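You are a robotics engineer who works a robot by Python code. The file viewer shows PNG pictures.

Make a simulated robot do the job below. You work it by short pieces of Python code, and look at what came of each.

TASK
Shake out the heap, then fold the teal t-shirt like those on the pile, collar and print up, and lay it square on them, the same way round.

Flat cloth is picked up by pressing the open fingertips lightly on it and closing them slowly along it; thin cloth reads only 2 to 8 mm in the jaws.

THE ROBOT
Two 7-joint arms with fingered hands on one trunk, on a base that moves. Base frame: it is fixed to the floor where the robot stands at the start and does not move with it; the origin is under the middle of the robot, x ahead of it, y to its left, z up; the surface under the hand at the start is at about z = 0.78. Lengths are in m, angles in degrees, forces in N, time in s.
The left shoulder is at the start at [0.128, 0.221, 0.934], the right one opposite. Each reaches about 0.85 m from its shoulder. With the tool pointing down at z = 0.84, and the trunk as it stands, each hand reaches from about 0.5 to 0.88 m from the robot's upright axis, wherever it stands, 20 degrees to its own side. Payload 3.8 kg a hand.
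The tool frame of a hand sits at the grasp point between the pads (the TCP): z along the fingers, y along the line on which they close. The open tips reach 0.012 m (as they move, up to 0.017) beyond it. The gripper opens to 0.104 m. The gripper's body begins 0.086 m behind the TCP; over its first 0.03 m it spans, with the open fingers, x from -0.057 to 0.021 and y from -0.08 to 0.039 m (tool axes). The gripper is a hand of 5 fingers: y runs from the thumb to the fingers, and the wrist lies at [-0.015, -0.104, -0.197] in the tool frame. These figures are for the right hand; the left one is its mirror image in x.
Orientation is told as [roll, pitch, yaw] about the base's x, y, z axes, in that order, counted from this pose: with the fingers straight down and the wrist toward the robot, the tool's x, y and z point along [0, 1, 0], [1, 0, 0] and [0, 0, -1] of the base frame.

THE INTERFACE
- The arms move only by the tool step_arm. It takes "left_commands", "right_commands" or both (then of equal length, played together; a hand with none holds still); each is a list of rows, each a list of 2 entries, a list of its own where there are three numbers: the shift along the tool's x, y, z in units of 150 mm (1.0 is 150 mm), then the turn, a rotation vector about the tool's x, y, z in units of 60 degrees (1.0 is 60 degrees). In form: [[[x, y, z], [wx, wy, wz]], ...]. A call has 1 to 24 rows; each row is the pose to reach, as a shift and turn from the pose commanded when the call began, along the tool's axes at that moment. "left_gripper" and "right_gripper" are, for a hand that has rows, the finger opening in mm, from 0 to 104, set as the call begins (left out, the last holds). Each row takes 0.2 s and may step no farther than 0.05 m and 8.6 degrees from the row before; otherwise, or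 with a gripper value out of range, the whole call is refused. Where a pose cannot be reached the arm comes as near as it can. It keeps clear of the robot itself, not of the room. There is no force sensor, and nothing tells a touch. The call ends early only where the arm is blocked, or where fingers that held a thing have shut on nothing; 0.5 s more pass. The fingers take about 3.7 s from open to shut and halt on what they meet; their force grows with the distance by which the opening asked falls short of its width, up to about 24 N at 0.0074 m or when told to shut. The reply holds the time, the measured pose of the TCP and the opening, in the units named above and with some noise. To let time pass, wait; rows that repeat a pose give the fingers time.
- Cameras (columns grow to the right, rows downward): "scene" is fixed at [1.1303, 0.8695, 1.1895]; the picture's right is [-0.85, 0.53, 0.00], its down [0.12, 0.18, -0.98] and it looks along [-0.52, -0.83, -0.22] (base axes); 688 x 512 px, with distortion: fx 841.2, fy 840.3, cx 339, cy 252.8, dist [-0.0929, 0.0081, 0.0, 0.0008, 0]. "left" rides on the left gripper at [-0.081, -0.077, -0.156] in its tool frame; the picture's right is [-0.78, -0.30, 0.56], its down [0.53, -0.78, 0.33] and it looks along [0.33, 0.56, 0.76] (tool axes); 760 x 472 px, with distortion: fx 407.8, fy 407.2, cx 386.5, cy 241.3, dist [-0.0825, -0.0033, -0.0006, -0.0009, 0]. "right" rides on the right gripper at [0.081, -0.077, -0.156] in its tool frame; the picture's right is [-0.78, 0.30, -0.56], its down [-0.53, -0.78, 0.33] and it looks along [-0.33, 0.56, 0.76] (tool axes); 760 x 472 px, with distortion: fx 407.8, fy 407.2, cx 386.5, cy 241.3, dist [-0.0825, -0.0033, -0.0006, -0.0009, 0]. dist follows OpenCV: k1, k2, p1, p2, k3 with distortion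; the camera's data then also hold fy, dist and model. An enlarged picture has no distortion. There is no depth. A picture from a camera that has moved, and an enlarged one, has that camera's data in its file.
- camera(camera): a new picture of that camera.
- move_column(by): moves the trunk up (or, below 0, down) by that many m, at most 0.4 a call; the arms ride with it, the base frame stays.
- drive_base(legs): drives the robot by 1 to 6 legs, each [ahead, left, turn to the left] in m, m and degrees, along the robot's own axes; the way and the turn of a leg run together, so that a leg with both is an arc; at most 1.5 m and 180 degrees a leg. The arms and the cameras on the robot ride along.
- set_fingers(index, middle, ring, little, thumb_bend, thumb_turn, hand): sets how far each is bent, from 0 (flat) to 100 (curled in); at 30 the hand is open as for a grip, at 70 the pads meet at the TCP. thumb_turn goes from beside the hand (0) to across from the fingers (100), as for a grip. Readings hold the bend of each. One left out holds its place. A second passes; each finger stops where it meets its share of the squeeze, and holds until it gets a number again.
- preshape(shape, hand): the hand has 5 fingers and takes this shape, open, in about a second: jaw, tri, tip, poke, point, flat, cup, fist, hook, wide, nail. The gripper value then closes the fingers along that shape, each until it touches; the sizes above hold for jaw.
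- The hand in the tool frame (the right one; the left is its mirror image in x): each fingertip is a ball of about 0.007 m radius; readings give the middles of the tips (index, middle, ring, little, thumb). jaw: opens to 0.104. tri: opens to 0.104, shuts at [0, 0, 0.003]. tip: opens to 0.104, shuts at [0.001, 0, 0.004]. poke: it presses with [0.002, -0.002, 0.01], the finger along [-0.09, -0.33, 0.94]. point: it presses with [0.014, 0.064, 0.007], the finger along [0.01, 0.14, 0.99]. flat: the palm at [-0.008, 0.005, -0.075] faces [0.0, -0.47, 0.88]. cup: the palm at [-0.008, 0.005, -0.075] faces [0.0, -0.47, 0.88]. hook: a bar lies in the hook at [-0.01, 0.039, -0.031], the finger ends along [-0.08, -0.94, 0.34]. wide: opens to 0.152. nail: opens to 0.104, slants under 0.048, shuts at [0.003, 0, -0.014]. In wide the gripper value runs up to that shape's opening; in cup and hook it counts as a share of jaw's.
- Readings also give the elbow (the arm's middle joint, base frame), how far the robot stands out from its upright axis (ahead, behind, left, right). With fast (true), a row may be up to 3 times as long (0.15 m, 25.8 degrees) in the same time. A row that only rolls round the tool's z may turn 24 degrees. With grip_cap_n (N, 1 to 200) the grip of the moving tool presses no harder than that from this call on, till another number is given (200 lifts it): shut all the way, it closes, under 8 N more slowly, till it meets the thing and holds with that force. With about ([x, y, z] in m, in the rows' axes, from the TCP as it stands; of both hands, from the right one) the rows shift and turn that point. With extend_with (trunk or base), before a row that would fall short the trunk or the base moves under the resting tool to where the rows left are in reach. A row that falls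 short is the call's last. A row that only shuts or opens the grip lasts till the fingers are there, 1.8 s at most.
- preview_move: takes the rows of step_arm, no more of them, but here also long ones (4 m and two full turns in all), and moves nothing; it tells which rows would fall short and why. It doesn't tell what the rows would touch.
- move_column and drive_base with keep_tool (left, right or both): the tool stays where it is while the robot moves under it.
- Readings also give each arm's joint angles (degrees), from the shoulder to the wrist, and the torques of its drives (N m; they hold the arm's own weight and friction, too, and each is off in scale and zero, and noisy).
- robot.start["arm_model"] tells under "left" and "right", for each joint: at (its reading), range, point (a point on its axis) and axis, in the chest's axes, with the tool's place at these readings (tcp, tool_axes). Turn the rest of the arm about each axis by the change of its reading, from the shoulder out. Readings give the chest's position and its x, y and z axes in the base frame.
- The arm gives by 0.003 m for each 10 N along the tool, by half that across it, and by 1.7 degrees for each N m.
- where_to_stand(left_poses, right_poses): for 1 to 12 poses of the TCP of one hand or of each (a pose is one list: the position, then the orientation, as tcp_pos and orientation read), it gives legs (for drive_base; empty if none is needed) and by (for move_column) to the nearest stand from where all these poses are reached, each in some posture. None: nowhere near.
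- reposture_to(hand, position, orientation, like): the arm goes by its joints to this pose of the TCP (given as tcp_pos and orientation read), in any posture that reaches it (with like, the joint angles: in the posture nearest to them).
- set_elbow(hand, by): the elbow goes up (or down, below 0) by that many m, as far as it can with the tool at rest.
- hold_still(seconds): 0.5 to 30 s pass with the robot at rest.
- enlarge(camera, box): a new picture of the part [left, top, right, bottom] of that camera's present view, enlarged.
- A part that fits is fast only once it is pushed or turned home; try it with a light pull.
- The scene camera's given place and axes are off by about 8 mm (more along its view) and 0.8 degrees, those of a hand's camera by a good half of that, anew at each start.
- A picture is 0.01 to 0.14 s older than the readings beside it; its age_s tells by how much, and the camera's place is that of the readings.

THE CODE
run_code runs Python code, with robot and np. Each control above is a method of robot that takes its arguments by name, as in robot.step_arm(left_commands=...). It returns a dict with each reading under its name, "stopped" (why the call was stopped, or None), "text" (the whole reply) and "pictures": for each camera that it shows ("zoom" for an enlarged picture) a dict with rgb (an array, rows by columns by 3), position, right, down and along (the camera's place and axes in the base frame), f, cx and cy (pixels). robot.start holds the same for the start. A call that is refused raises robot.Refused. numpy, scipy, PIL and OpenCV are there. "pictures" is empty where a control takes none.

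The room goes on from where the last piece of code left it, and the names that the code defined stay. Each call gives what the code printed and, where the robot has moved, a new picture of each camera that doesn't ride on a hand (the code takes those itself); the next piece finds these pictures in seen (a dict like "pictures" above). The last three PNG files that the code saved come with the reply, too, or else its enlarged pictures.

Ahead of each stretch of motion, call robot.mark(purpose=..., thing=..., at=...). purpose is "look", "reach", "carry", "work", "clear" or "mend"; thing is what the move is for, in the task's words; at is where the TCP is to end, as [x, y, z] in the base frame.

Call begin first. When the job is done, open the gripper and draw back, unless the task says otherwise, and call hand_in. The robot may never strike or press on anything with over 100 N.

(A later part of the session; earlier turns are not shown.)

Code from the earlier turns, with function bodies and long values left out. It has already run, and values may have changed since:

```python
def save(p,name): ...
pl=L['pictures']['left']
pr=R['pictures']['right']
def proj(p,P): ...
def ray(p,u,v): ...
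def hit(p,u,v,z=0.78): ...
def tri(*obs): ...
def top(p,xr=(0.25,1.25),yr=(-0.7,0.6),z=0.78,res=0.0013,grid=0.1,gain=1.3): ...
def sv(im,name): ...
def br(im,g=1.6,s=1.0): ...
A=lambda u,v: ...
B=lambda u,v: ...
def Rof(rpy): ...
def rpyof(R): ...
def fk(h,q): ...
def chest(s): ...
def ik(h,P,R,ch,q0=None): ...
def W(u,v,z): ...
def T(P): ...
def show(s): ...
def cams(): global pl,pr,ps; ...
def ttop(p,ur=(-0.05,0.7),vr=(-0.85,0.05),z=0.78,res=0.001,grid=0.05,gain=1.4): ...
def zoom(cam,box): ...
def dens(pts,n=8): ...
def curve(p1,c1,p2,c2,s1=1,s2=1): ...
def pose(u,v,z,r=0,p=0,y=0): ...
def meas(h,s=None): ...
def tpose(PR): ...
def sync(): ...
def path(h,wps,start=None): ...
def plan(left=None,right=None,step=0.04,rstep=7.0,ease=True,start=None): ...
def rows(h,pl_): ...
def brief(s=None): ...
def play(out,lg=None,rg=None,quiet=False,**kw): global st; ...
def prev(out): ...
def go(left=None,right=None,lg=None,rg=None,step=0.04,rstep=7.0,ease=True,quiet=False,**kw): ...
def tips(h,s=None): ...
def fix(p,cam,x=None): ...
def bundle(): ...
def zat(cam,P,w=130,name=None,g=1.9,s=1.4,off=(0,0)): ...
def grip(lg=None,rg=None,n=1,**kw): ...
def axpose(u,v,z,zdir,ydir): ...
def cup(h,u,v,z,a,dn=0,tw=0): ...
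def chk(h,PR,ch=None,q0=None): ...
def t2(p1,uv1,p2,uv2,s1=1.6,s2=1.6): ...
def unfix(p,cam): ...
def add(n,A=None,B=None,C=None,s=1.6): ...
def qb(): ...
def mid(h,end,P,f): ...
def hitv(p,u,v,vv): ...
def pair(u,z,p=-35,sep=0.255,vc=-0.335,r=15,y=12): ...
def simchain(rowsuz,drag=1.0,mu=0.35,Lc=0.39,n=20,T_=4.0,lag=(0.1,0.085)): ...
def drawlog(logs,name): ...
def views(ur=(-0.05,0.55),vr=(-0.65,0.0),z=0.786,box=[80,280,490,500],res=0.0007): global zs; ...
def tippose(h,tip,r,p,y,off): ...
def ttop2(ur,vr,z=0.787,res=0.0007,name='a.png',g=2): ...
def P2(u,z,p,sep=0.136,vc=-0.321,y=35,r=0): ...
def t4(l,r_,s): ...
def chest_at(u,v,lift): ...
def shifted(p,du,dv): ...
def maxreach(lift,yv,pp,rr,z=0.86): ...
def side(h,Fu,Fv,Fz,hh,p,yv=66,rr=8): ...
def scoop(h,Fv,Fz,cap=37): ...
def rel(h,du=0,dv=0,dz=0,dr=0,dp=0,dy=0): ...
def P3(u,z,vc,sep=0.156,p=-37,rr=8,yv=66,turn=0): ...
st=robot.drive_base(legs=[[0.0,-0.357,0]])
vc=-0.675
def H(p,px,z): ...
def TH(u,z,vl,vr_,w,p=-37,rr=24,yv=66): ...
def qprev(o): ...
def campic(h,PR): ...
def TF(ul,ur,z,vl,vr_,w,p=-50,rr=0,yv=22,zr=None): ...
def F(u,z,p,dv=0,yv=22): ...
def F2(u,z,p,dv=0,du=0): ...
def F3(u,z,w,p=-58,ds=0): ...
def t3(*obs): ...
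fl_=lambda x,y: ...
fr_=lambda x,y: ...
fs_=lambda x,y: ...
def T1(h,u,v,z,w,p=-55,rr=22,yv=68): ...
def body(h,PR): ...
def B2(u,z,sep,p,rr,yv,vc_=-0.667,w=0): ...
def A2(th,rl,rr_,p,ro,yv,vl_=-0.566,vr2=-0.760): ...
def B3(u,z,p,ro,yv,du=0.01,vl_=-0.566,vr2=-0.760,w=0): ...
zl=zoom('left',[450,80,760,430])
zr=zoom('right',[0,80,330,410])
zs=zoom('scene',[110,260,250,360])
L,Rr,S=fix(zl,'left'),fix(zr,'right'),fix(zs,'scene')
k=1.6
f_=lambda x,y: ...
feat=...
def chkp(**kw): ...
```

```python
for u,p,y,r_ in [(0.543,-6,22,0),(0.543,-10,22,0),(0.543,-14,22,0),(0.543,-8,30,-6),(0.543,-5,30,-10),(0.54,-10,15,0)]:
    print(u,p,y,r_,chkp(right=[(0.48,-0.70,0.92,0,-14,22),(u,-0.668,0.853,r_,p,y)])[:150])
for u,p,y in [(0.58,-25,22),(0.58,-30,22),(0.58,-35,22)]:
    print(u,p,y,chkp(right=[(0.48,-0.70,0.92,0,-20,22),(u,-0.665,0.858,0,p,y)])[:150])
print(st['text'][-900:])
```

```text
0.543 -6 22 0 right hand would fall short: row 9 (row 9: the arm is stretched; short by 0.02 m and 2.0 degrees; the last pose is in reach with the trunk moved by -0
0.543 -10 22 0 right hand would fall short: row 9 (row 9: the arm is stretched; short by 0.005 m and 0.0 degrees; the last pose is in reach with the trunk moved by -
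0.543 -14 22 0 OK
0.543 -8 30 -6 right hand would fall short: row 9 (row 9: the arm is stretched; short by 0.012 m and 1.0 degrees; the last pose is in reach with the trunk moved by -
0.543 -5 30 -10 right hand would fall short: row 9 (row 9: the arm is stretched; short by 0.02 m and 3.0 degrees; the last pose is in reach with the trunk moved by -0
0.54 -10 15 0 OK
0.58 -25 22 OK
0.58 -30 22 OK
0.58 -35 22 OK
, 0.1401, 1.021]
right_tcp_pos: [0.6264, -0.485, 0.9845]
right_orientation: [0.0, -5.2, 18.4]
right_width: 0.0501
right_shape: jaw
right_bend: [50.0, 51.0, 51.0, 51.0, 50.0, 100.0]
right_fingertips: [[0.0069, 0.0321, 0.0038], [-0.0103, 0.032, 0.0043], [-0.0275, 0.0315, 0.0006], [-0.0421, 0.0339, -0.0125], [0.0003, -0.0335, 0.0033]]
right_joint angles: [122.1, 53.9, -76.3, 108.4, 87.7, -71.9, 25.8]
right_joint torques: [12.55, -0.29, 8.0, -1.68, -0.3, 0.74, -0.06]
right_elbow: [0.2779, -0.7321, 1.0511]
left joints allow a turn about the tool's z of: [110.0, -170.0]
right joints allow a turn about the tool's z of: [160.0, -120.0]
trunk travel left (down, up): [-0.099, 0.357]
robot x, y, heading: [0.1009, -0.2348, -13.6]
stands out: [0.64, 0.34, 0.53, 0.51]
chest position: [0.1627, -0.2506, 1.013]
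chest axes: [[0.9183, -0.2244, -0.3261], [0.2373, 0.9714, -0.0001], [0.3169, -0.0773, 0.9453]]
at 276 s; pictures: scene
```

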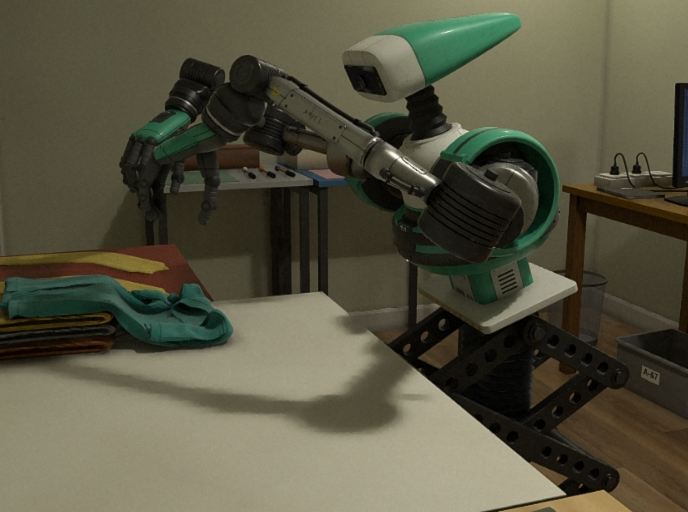

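```python
wl=[T1('left',0.43,-0.50,0.93,45,-28,12,52),T1('left',0.512,-0.54,0.842,45,-46,22,70)]
wr=[T1('right',0.44,-0.84,0.93,45,-28,12,52),T1('right',0.528,-0.808,0.836,45,-48,22,70)]
o=plan(left=wl,right=wr,step=0.03,rstep=6.5)
r=qprev(o); print(len(o['left']),r['text'][:30],body('right',wr[-1]))
if r['text'].startswith('every row'):
    robot.mark(purpose='mend',thing='hem of the teal t-shirt',at=[float(x) for x in W(0.52,vc,0.86)])
    play(o,lg=45,rg=45)
cams()
z=zoom('left',[380,200,680,420]); sv(br(z['rgb'],2.4,1.3),'a.png'); ZL=fix(z,'left')
z=zoom('right',[100,200,400,420]); sv(br(z['rgb'],2.4,1.3),'b.png'); ZR=fix(z,'right')
z=zoom('scene',[0,215,240,395]); sv(br(z['rgb'],1.8,1.5),'c.png')
```

```text
11 every row is in reach
left fin {'cam': [0.361, -0.873, 0.88], 'wrist': [0.405, -0.966, 0.91], 'heel': [0.456, -0.892, 0.863]}
t 278.8 stopped None trunk [-0.099, 0.357] base [0.1009, -0.2348, -13.6]
  left [  0.517  -0.559   0.865  21.6   -46.1   -69.6  ] w 0.046 q [79, 28, -39, 54, 121, -44, -86] elb [ 0.06 -0.35  0.89]
  right [  0.533  -0.79    0.861 -22.    -47.9    70.   ] w 0.0453 q [83, 23, -43, 46, 127, -43, -93] elb [ 0.08 -1.01  0.9 ]
at 279 s; pictures: scene, a.png, b.png, c.png
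```

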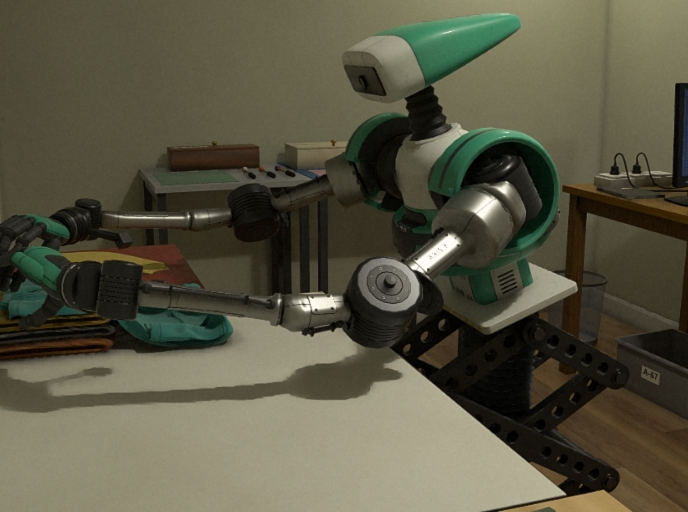

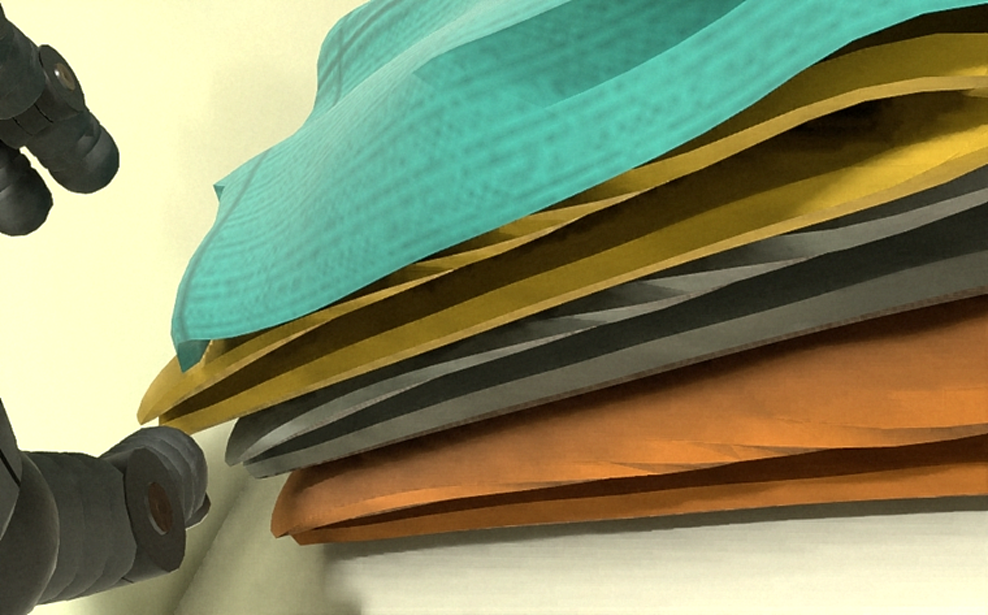

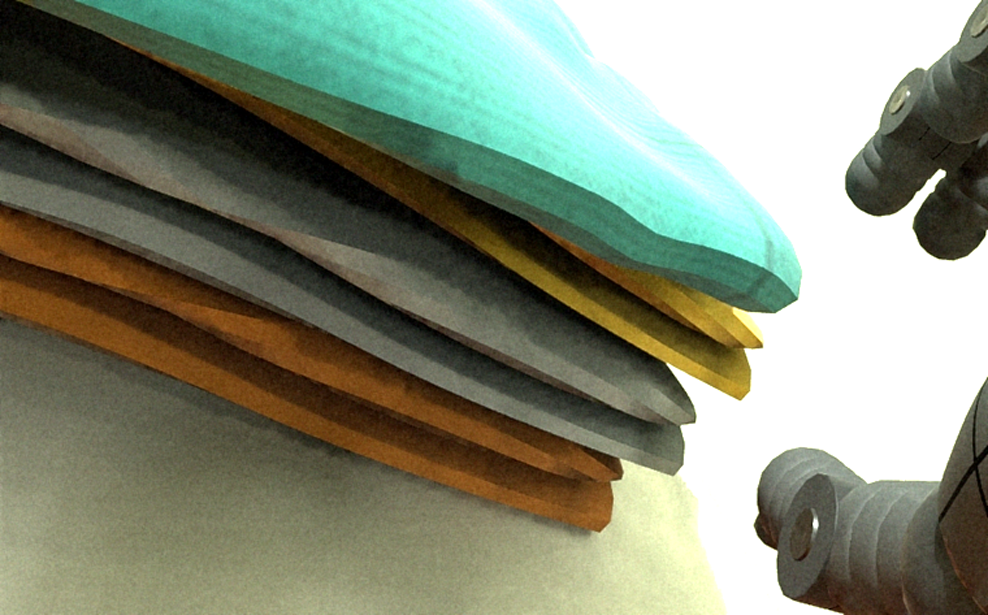

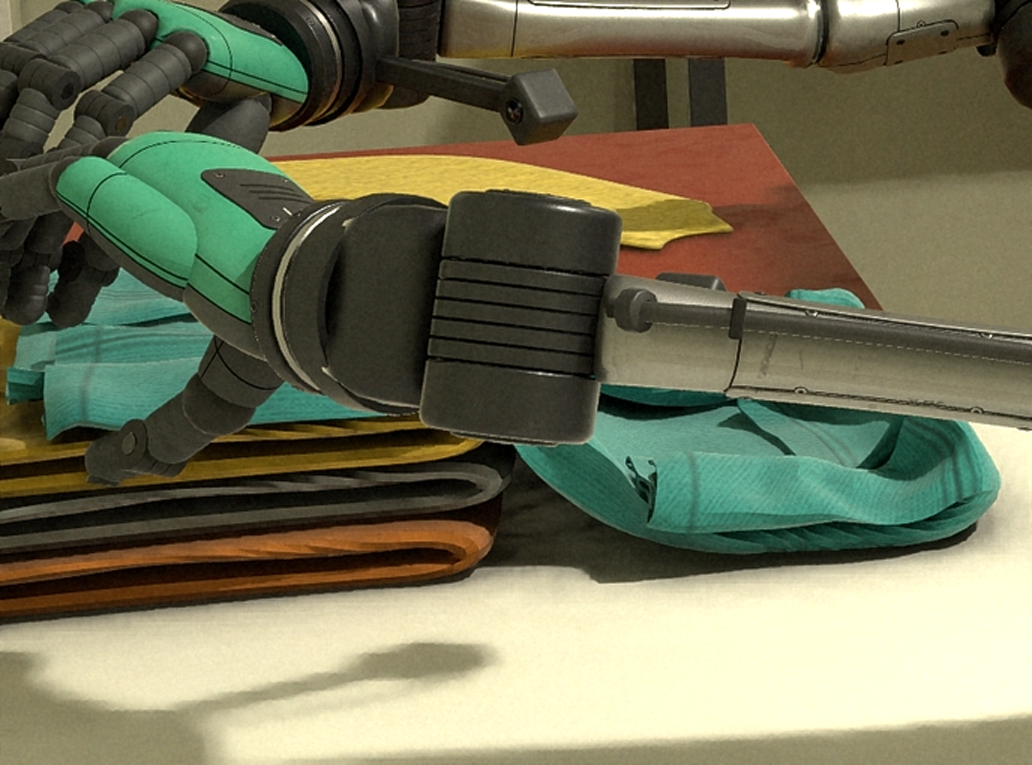

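```python
o=plan(left=[T1('left',0.514,-0.565,0.839,45,-46,22,70)],right=[T1('right',0.530,-0.774,0.832,45,-48,22,70)],step=0.015,rstep=4)
play(o,quiet=True)
o={'left':[],'right':[]}
Lp=np.array([(-0.565,0.839),(-0.570,0.845),(-0.577,0.850),(-0.583,0.852),(-0.586,0.854)]); Rp=np.array([(-0.774,0.832),(-0.771,0.840),(-0.767,0.848),(-0.763,0.852),(-0.761,0.854)])
for i in range(1,10):
    f=min(1,i/8); x=f*4
    l=[np.interp(x,range(5),Lp[:,j]) for j in (0,1)]; r_=[np.interp(x,range(5),Rp[:,j]) for j in (0,1)]
    o['left'].append(T1('left',0.514,l[0],l[1],45*(1-f),-46,22,70)); o['right'].append(T1('right',0.530,r_[0],r_[1],45*(1-f),-48,22,70))
for h in o: o[h].append(o[h][-1])
play(o,lg=0,rg=0)
cams()
z=zoom('scene',[0,215,240,395]); sv(br(z['rgb'],1.8,1.5),'a.png')
sv(br(pl['rgb'],2.0,1.3),'b.png'); sv(br(pr['rgb'],2.0,1.3),'c.png')
for h in ('left','right'): print(np.round([T(p) for p in tips(h)],3))
```

```text
t 282.4 stopped None trunk [-0.099, 0.357] base [0.1009, -0.2348, -13.6]
  left [  0.515  -0.589   0.861  21.6   -46.    -69.7  ] w 0.0 q [78, 27, -40, 57, 119, -41, -84] elb [ 0.06 -0.36  0.88]
  right [  0.531  -0.757   0.862 -22.    -47.9    70.   ] w 0.0 q [83, 22, -46, 49, 127, -38, -90] elb [ 0.08 -1.    0.89]
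[[ 0.512 -0.598  0.859]
 [ 0.525 -0.585  0.862]
 [ 0.536 -0.575  0.867]
 [ 0.541 -0.56   0.88 ]
 [ 0.514 -0.585  0.853]]
[[ 0.528 -0.753  0.858]
 [ 0.542 -0.762  0.863]
 [ 0.552 -0.774  0.868]
 [ 0.557 -0.788  0.882]
 [ 0.529 -0.765  0.85 ]]
at 283 s; pictures: scene, a.png, b.png, c.png
```

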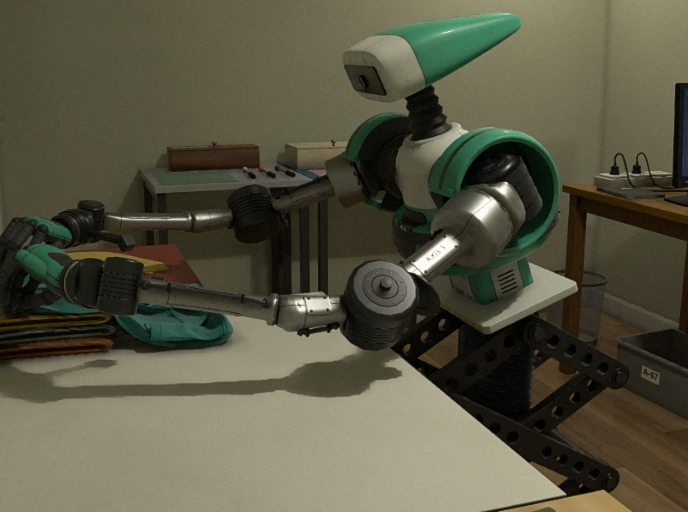

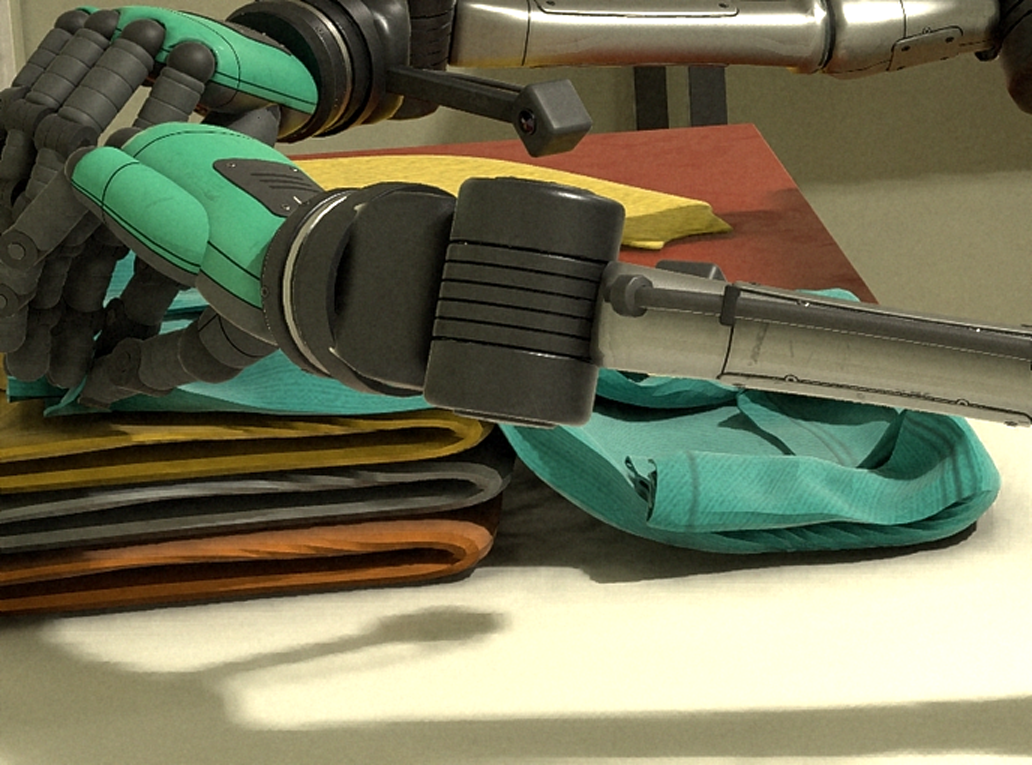

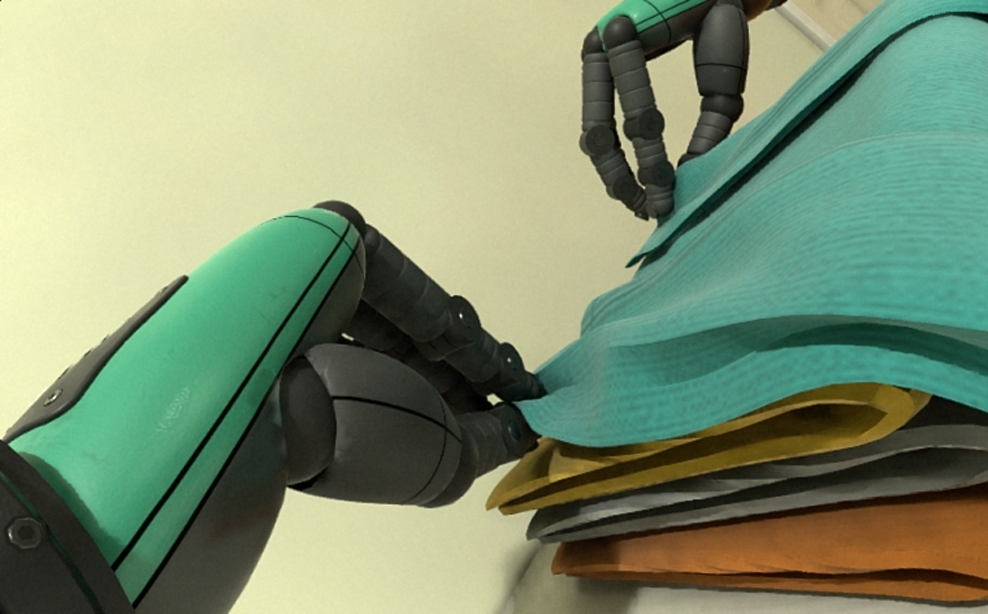

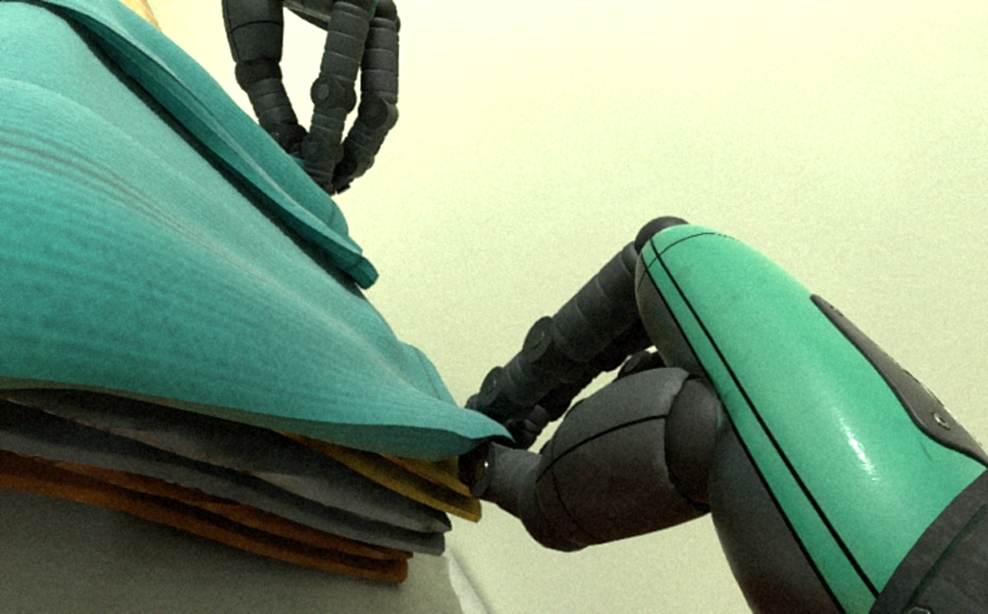

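```python
wl=[T1('left',0.520,-0.584,0.866,0,-45,23,70),T1('left',0.548,-0.582,0.872,0,-44,26,69),T1('left',0.565,-0.582,0.866,0,-44,28,68),T1('left',0.561,-0.583,0.854,0,-44,28,68)]
wr=[T1('right',0.534,-0.760,0.866,0,-47,23,70),T1('right',0.556,-0.759,0.872,0,-45,26,69),T1('right',0.570,-0.758,0.866,0,-44,28,68),T1('right',0.566,-0.758,0.854,0,-44,28,68)]
o=plan(left=wl,right=wr,step=0.012,rstep=3)
r=qprev(o); print(len(o['left']),r['text'][:300],body('left',wl[-1]),body('right',wr[-1]))
if r['text'].startswith('every row'): play(o)
cams()
z=zoom('scene',[0,215,240,395]); sv(br(z['rgb'],1.8,1.5),'a.png')
sv(br(pl['rgb'],2.0,1.3),'b.png'); sv(br(pr['rgb'],2.0,1.3),'c.png')
```

```text
8 every row is in reach
left fingertips at the last pose, as now bent (base frame): [[0.94, -0.343, 0.859], [0.953, -0.331, 0.863], [0.966, -0.321, 0.87], [0.972, -0.308, 0.885], [0.944, -0.332, 0.857]]
right fingertips at the last pose, as now bent (base frame): [[0.908, -0.491, 0.858], [0.918, -0.50 {'cam': [0.38, -0.526, 0.88], 'wrist': [0.413, -0.431, 0.92], 'heel': [0.473, -0.495, 0.87]} {'cam': [0.385, -0.815, 0.88], 'wrist': [0.418, -0.91, 0.92], 'heel': [0.478, -0.846, 0.87]}
t 287.8 stopped None trunk [-0.099, 0.357] base [0.1009, -0.2348, -13.6]
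  left [  0.562  -0.587   0.861  28.2   -44.1   -68.1  ] w 0.0 q [84, 20, -41, 44, 117, -37, -91] elb [ 0.09 -0.39  0.9 ]
  right [  0.567  -0.754   0.863 -28.3   -44.1    68.3  ] w 0.0 q [87, 16, -47, 41, 121, -33, -92] elb [ 0.09 -0.97  0.91]
at 288 s; pictures: scene, a.png, b.png, c.png
```

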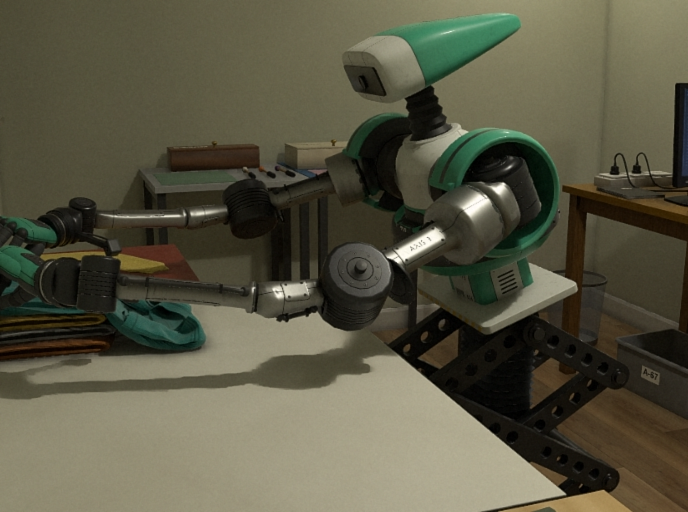

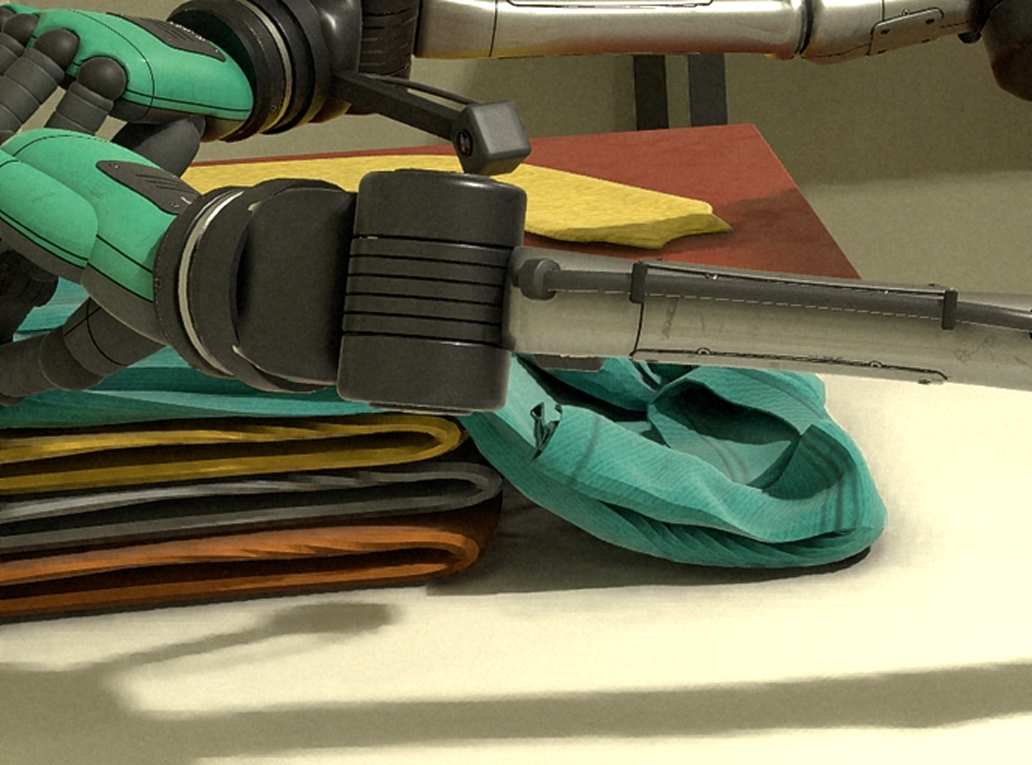

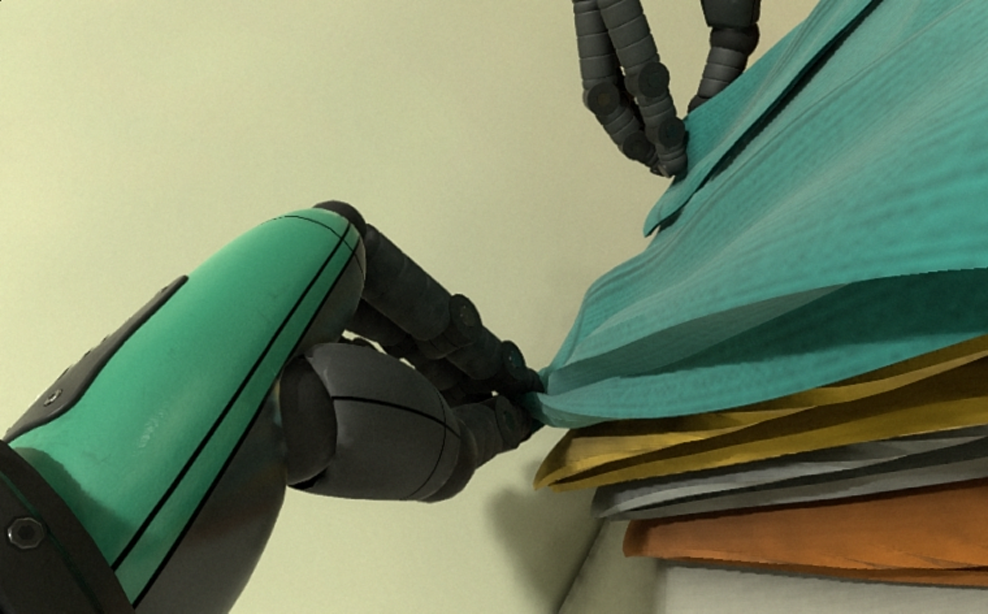

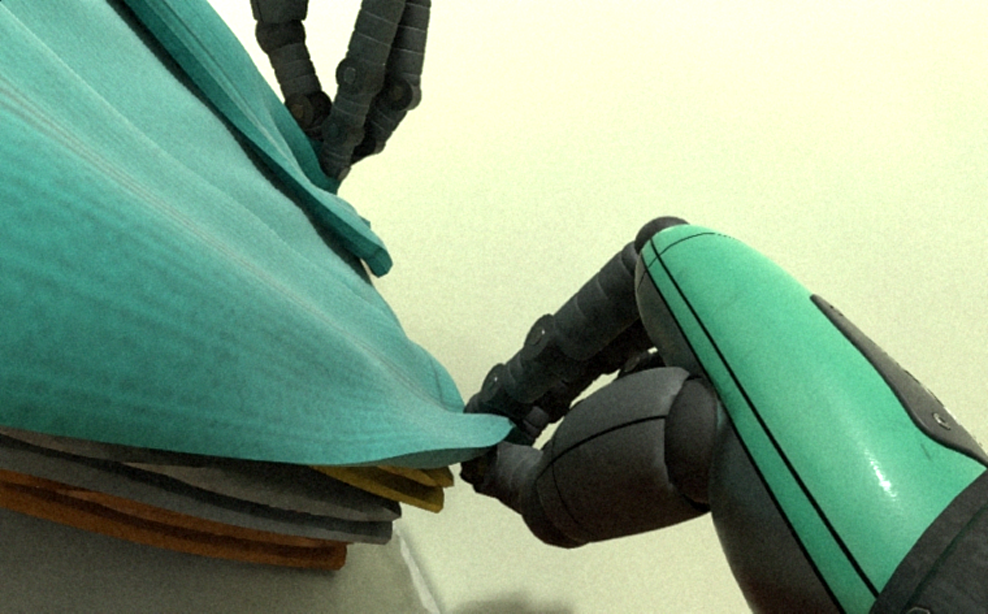

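```python
o={'left':[],'right':[]}
for (dl,zl_,dr,zr_,w_) in [(0,0.853,0,0.853,5),(0.002,0.851,0.003,0.851,11),(0.007,0.850,0.009,0.847,16),(0.015,0.848,0.018,0.842,22),(0.026,0.847,0.030,0.840,28),(0.038,0.850,0.042,0.844,33)]:
    o['left'].append(T1('left',0.561,-0.583+dl,zl_,w_,-44,28,68)); o['right'].append(T1('right',0.566,-0.758-dr,zr_,w_,-44,28,68))
m=(T1('left',0.53,-0.525,0.90,45,-35,20,60),T1('right',0.535,-0.815,0.90,45,-35,20,60))
a=pose(0.30,vc+0.13,0.955,0,-5,-30); b=pose(0.30,vc-0.12,0.955,0,-5,30)
o2=plan(left=[m[0],a],right=[m[1],b],step=0.032,rstep=7,start={'left':o['left'][-1],'right':o['right'][-1]})
for h in o: o[h]+=o2[h]
r=qprev(o); print(len(o['left']),r['text'][:30])
if r['text'].startswith('every row'):
    robot.mark(purpose='mend',thing='collar end of the teal t-shirt',at=[float(x) for x in W(0.30,vc,0.955)])
    play(o,lg=55,rg=55)
cams()
ttop2((0.15,0.62),(-0.85,-0.50),z=0.82,res=0.0007)
zl=zoom('left',[420,50,760,430]); zr=zoom('right',[0,50,360,420]); zs=zoom('scene',[80,255,230,365])
L,Rr,S=fix(zl,'left'),fix(zr,'right'),fix(zs,'scene')
sv(np.vstack([br(zl['rgb'],1.9,1.3),br(zr['rgb'],1.9,1.3)]),'b.png'); sv(br(zs['rgb'],1.9,1.5),'c.png')
```

```text
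18 every row is in reach
left fin
t 295.6 stopped None trunk [-0.099, 0.357] base [0.1009, -0.2348, -13.6]
  left [  0.3    -0.544   0.955   0.2    -5.2   -29.9  ] w 0.0554 q [114, 58, -72, 110, 83, -71, 25] elb [ 0.   -0.24  1.03]
  right [ 0.301 -0.795  0.955  0.    -5.3   29.9  ] w 0.0552 q [127, 52, -87, 109, 86, -66, 31] elb [ 0.01 -1.13  1.06]
at 296 s; pictures: scene, a.png, b.png, c.png
```

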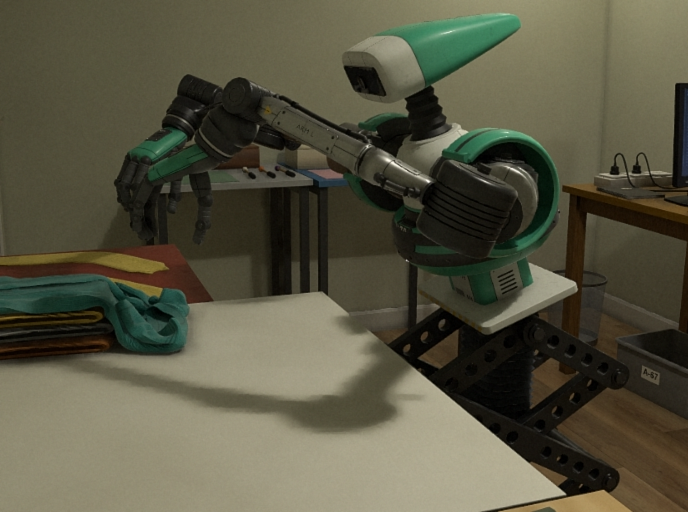

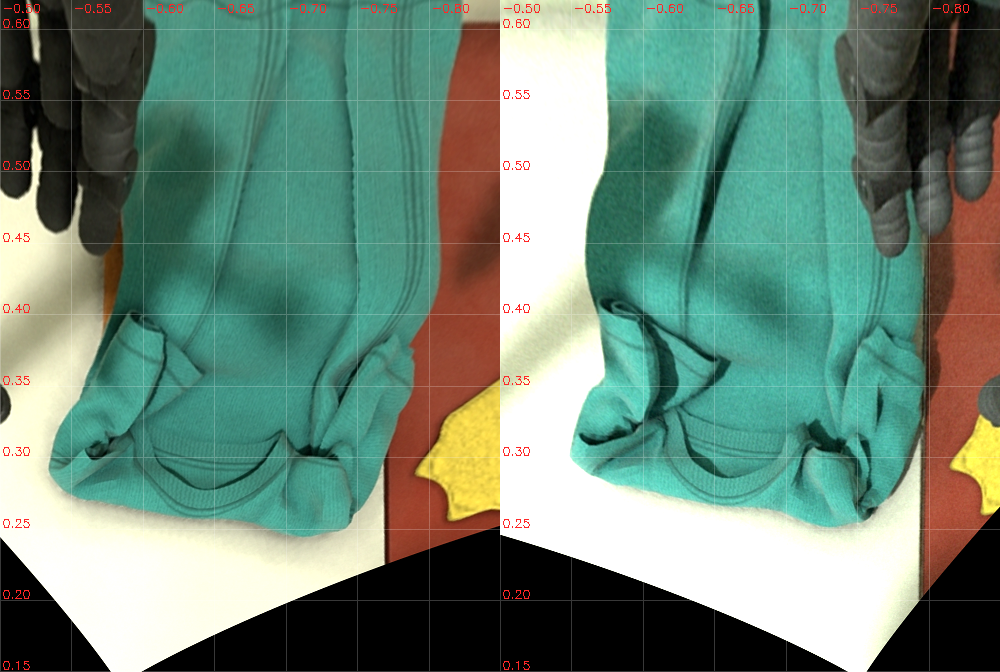

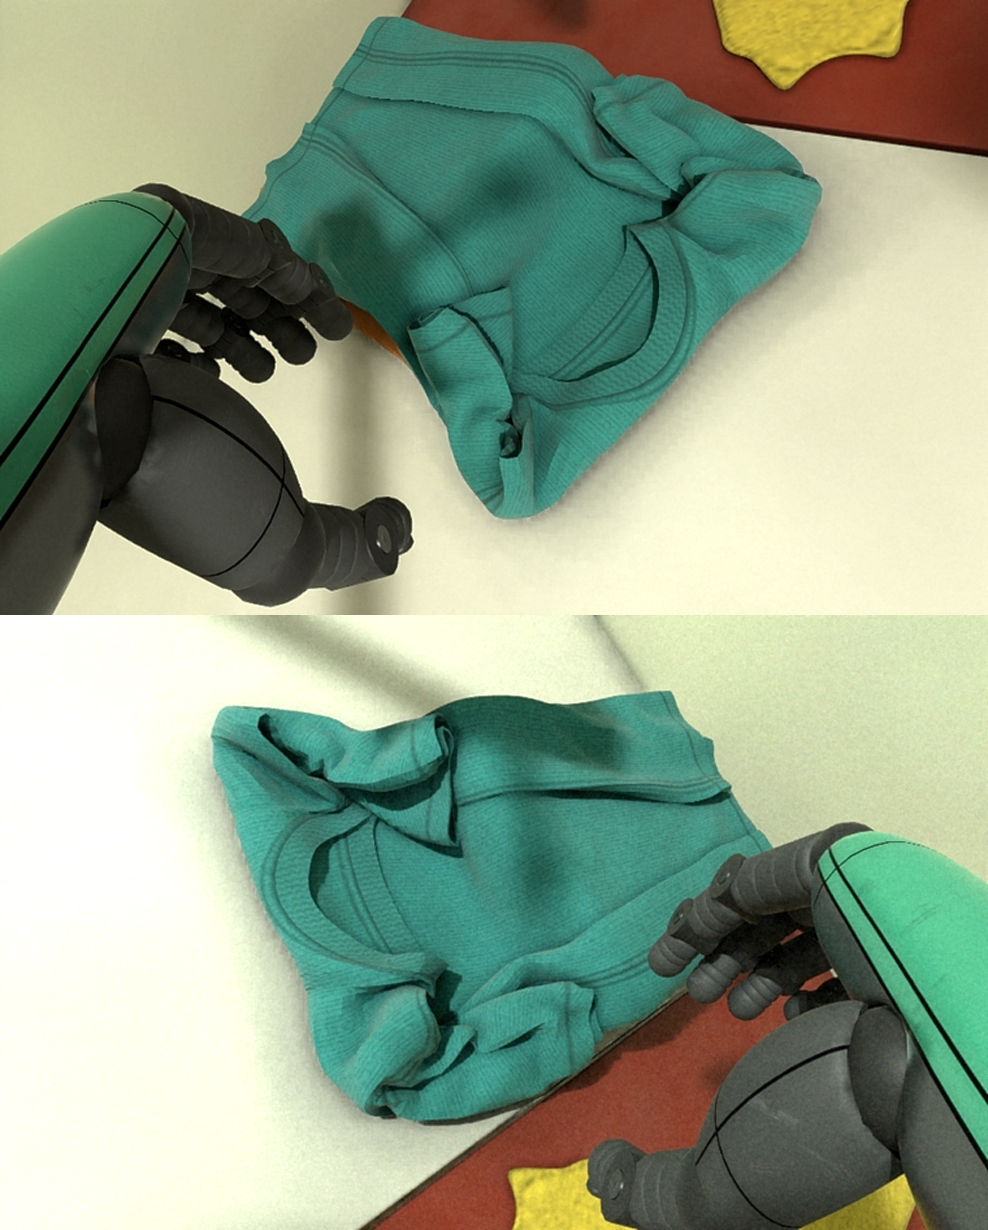

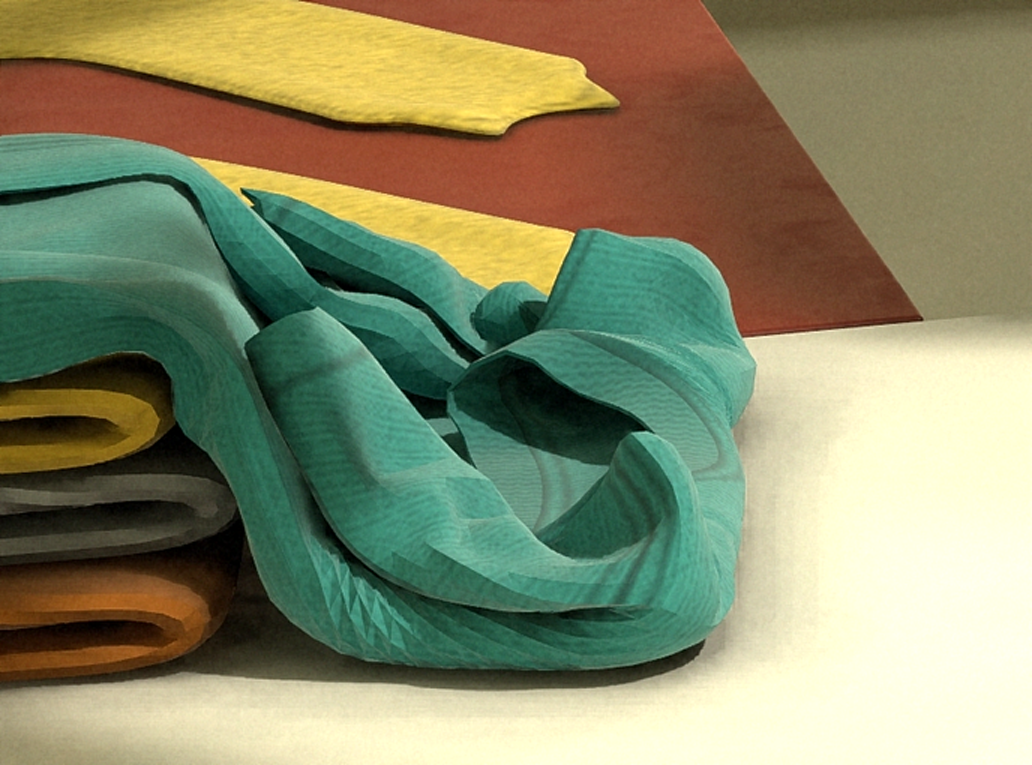

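```python
fl_=lambda x,y:(x/1.3,y/1.3); fr_=lambda x,y:(x/1.3,(y-615)/1.3); fs_=lambda x,y:(x/1.5,y/1.5)
feat={'collar tip R':((626,226),(445,965),(449,392)),'collar tip L':((512,376),(381,818),None),'L cuff outer':((410,328),(445,715),(246,345)),'L cuff inner':((513,288),(461,848),None),
'L roll top':((503,456),(264,716),(640,433)),'R cuff inner':((593,92),(593,989),(242,190)),'R hump':((706,172),(422,987),(578,231)),'hem L flap in':((305,124),(732,790),None),'hem R flap in':((333,86),(766,838),None),'hem spike':((268,165),(712,740),None),'neck low':((655,330),(310,890),None)}
for n,(a,b,c) in feat.items():
    print(n,'LR',*t3((L,fl_(*a)),(Rr,fr_(*b))), ('RS',*t3((Rr,fr_(*b)),(S,fs_(*c)))) if c else '')
print('hem R corner',np.round(T(hit(L,*fl_(378,17),0.85)),3),'hem L corner',np.round(T(hit(Rr,*fr_(670,691),0.85)),3))
print('near edge',[np.round(T(hit(Rr,*fr_(*px),0.797)),3).tolist() for px in [(213,735),(235,820),(275,910),(308,990),(325,1075),(375,1113)]])
print('left edge pile',[np.round(T(hit(L,*fl_(*px),0.845)),3).tolist() for px in [(400,345),(360,305),(250,212)]],[np.round(T(hit(Rr,*fr_(*px),0.85)),3).tolist() for px in [(500,696),(570,702),(620,696)]])
sv(np.hstack([ttop(fix(pl,'left'),(0.36,0.63),(-0.83,-0.53),z=0.85,res=0.0006,gain=1.8),ttop(fix(pr,'right'),(0.36,0.63),(-0.83,-0.53),z=0.85,res=0.0006,gain=1.8)]),'a.png')
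z=zoom('scene',[0,245,140,350]); sv(br(z['rgb'],1.9,1.4),'b.png')
```

```text
collar tip R LR [ 0.333 -0.708  0.796] [0.002 0.002] ('RS', array([ 0.335, -0.709,  0.801]), array([0.002, 0.002]))
collar tip L LR [ 0.358 -0.603  0.77 ] [0.007 0.007] 
L cuff outer LR [ 0.387 -0.59   0.845] [0.005 0.005] ('RS', array([ 0.39 , -0.591,  0.85 ]), array([0.001, 0.001]))
L cuff inner LR [ 0.377 -0.648  0.797] [0.007 0.007] 
L roll top LR [ 0.308 -0.56   0.822] [0.005 0.005] ('RS', array([ 0.31 , -0.565,  0.831]), array([0., 0.]))
R cuff inner LR [ 0.378 -0.765  0.835] [0.003 0.003] ('RS', array([ 0.378, -0.765,  0.841]), array([0.001, 0.001]))
R hump LR [ 0.291 -0.723  0.846] [0.004 0.004] ('RS', array([ 0.302, -0.721,  0.836]), array([0.002, 0.002]))
hem L flap in LR [ 0.598 -0.691  0.843] [0.002 0.002] 
hem R flap in LR [ 0.615 -0.738  0.833] [0.003 0.003] 
hem spike LR [ 0.611 -0.646  0.845] [0.003 0.003] 
neck low LR [ 0.282 -0.652  0.818] [0.005 0.005] 
hem R corner [ 0.585 -0.795  0.85 ] hem L corner [ 0.597 -0.598  0.85 ]
near edge [[0.297, -0.547, 0.797], [0.284, -0.596, 0.797], [0.277, -0.647, 0.797], [0.27, -0.69, 0.797], [0.256, -0.73, 0.797], [0.265, -0.757, 0.797]]
left edge pile [[0.379, -0.578, 0.845], [0.423, -0.585, 0.845], [0.586, -0.603, 0.845]] [[0.433, -0.583, 0.85], [0.485, -0.594, 0.85], [0.536, -0.595, 0.85]]
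at 296 s; pictures: a.png, b.png
```

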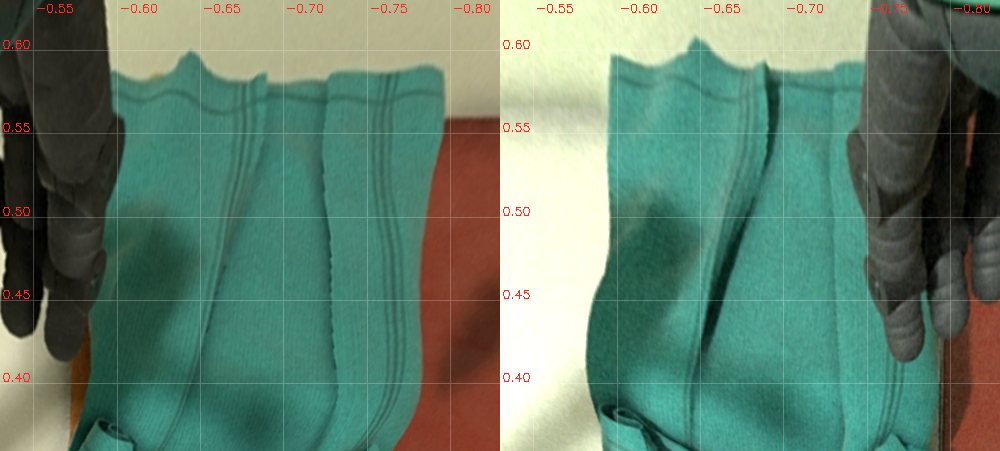

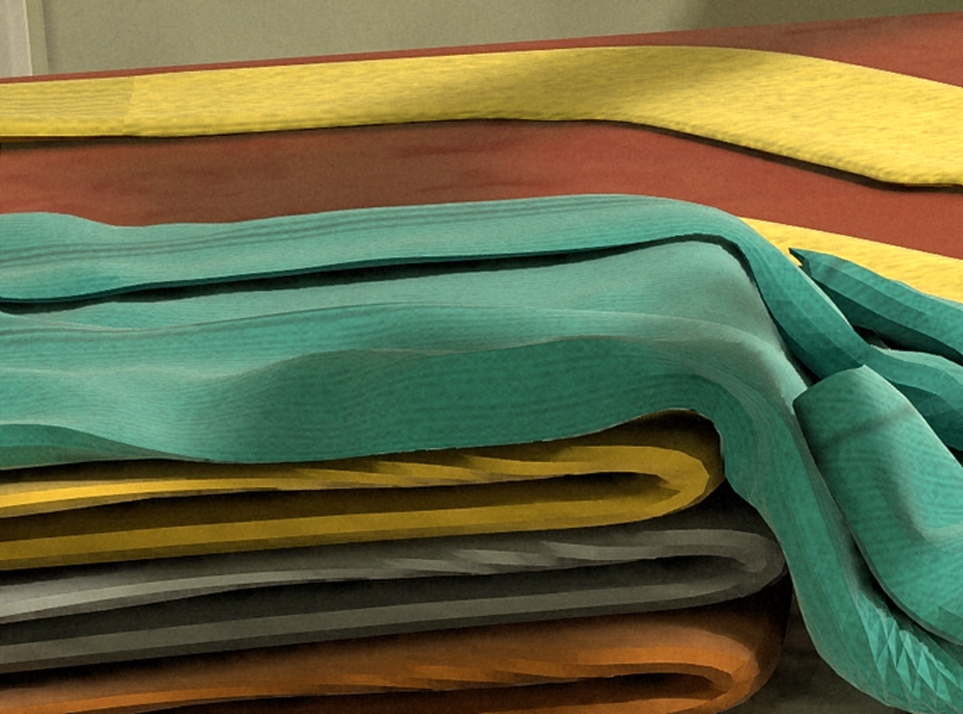

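```python
wl=[(0.303,-0.562,0.875,0,-5,-28),(0.305,-0.571,0.824,0,-4,-27)]
wr=[(0.291,-0.742,0.885,0,-5,20),(0.289,-0.724,0.831,0,-3,14)]
o=plan(left=wl,right=wr,step=0.02,rstep=5)
r=qprev(o); print(len(o['left']),r['text'][:500])
print(body('left',pose(*wl[-1])),body('right',pose(*wr[-1])))
print(chkp(left=wl+[(0.285,-0.572,0.858,0,-20,-26),(0.25,-0.570,0.82,0,-35,-25),(0.245,-0.570,0.797,0,-35,-25)],right=wr+[(0.272,-0.74,0.86,0,-20,18),(0.24,-0.755,0.82,0,-35,22),(0.235,-0.757,0.797,0,-35,22)]))
```

```text
8 every row is in reach
left fingertips at the last pose, as now bent (base frame): [[0.72, -0.285, 0.822], [0.732, -0.272, 0.822], [0.742, -0.259, 0.826], [0.754, -0.249, 0.838], [0.671, -0.234, 0.818]]
right fingertips at the last pose, as now bent (base frame): [[0.681, -0.396, 0.829], [0.68, -0.413, 0.829], [0.681, -0.429, 0.833], [0.683, -0.444, 0.845], [0.61, -0.403, 0.826]]
{'cam': [0.19, -0.603, 0.974], 'wrist': [0.207, -0.504, 1.013], 'heel': [0.228, -0.532, 0.918]} {'cam': [0.187, -0.666, 0.983], 'wrist': [0.182, -0.766, 1.022], 'heel': [0.206, -0.745, 0.927]}
OK
at 296 s; pictures: scene
```

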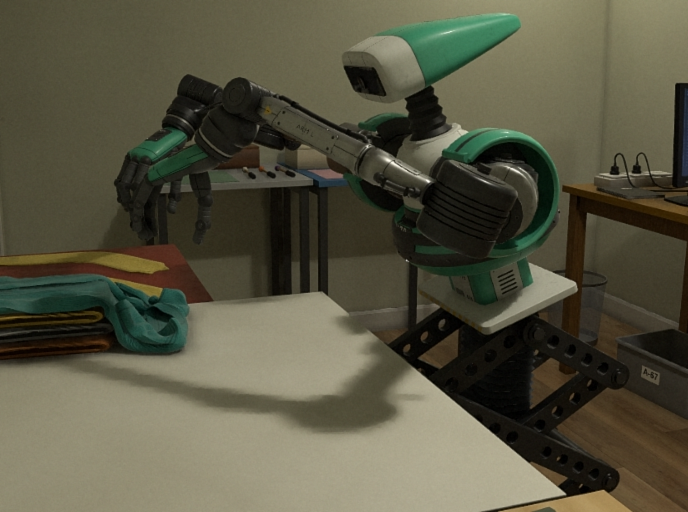

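```python
wl=[(0.302,-0.562,0.875,0,-5,-31),(0.304,-0.571,0.824,0,-4,-31)]
wr=[(0.291,-0.742,0.885,0,-5,23),(0.288,-0.725,0.831,0,-3,19)]
o=plan(left=wl,right=wr,step=0.02,rstep=5)
robot.mark(purpose='mend',thing='collar end of the teal t-shirt',at=[float(x) for x in W(0.296,-0.648,0.827)])
play(o,lg=44,rg=58)
cams()
z=zoom('scene',[80,235,250,365]); sv(br(z['rgb'],1.8,1.5),'a.png')
sv(br(pl['rgb'],1.8,1.3),'b.png'); sv(br(pr['rgb'],1.8,1.3),'c.png')
```

```text
t 297.9 stopped None trunk [-0.099, 0.357] base [0.1009, -0.2348, -13.6]
  left [  0.305  -0.571   0.824   0.1    -4.2   -31.   ] w 0.0444 q [101, 57, -79, 114, 68, -59, 30] elb [ 0.   -0.24  0.98]
  right [ 0.288 -0.725  0.831  0.1   -2.9   19.1  ] w 0.0568 q [118, 41, -96, 114, 61, -65, 62] elb [ 0.06 -1.08  1.03]
at 298 s; pictures: scene, a.png, b.png, c.png
```

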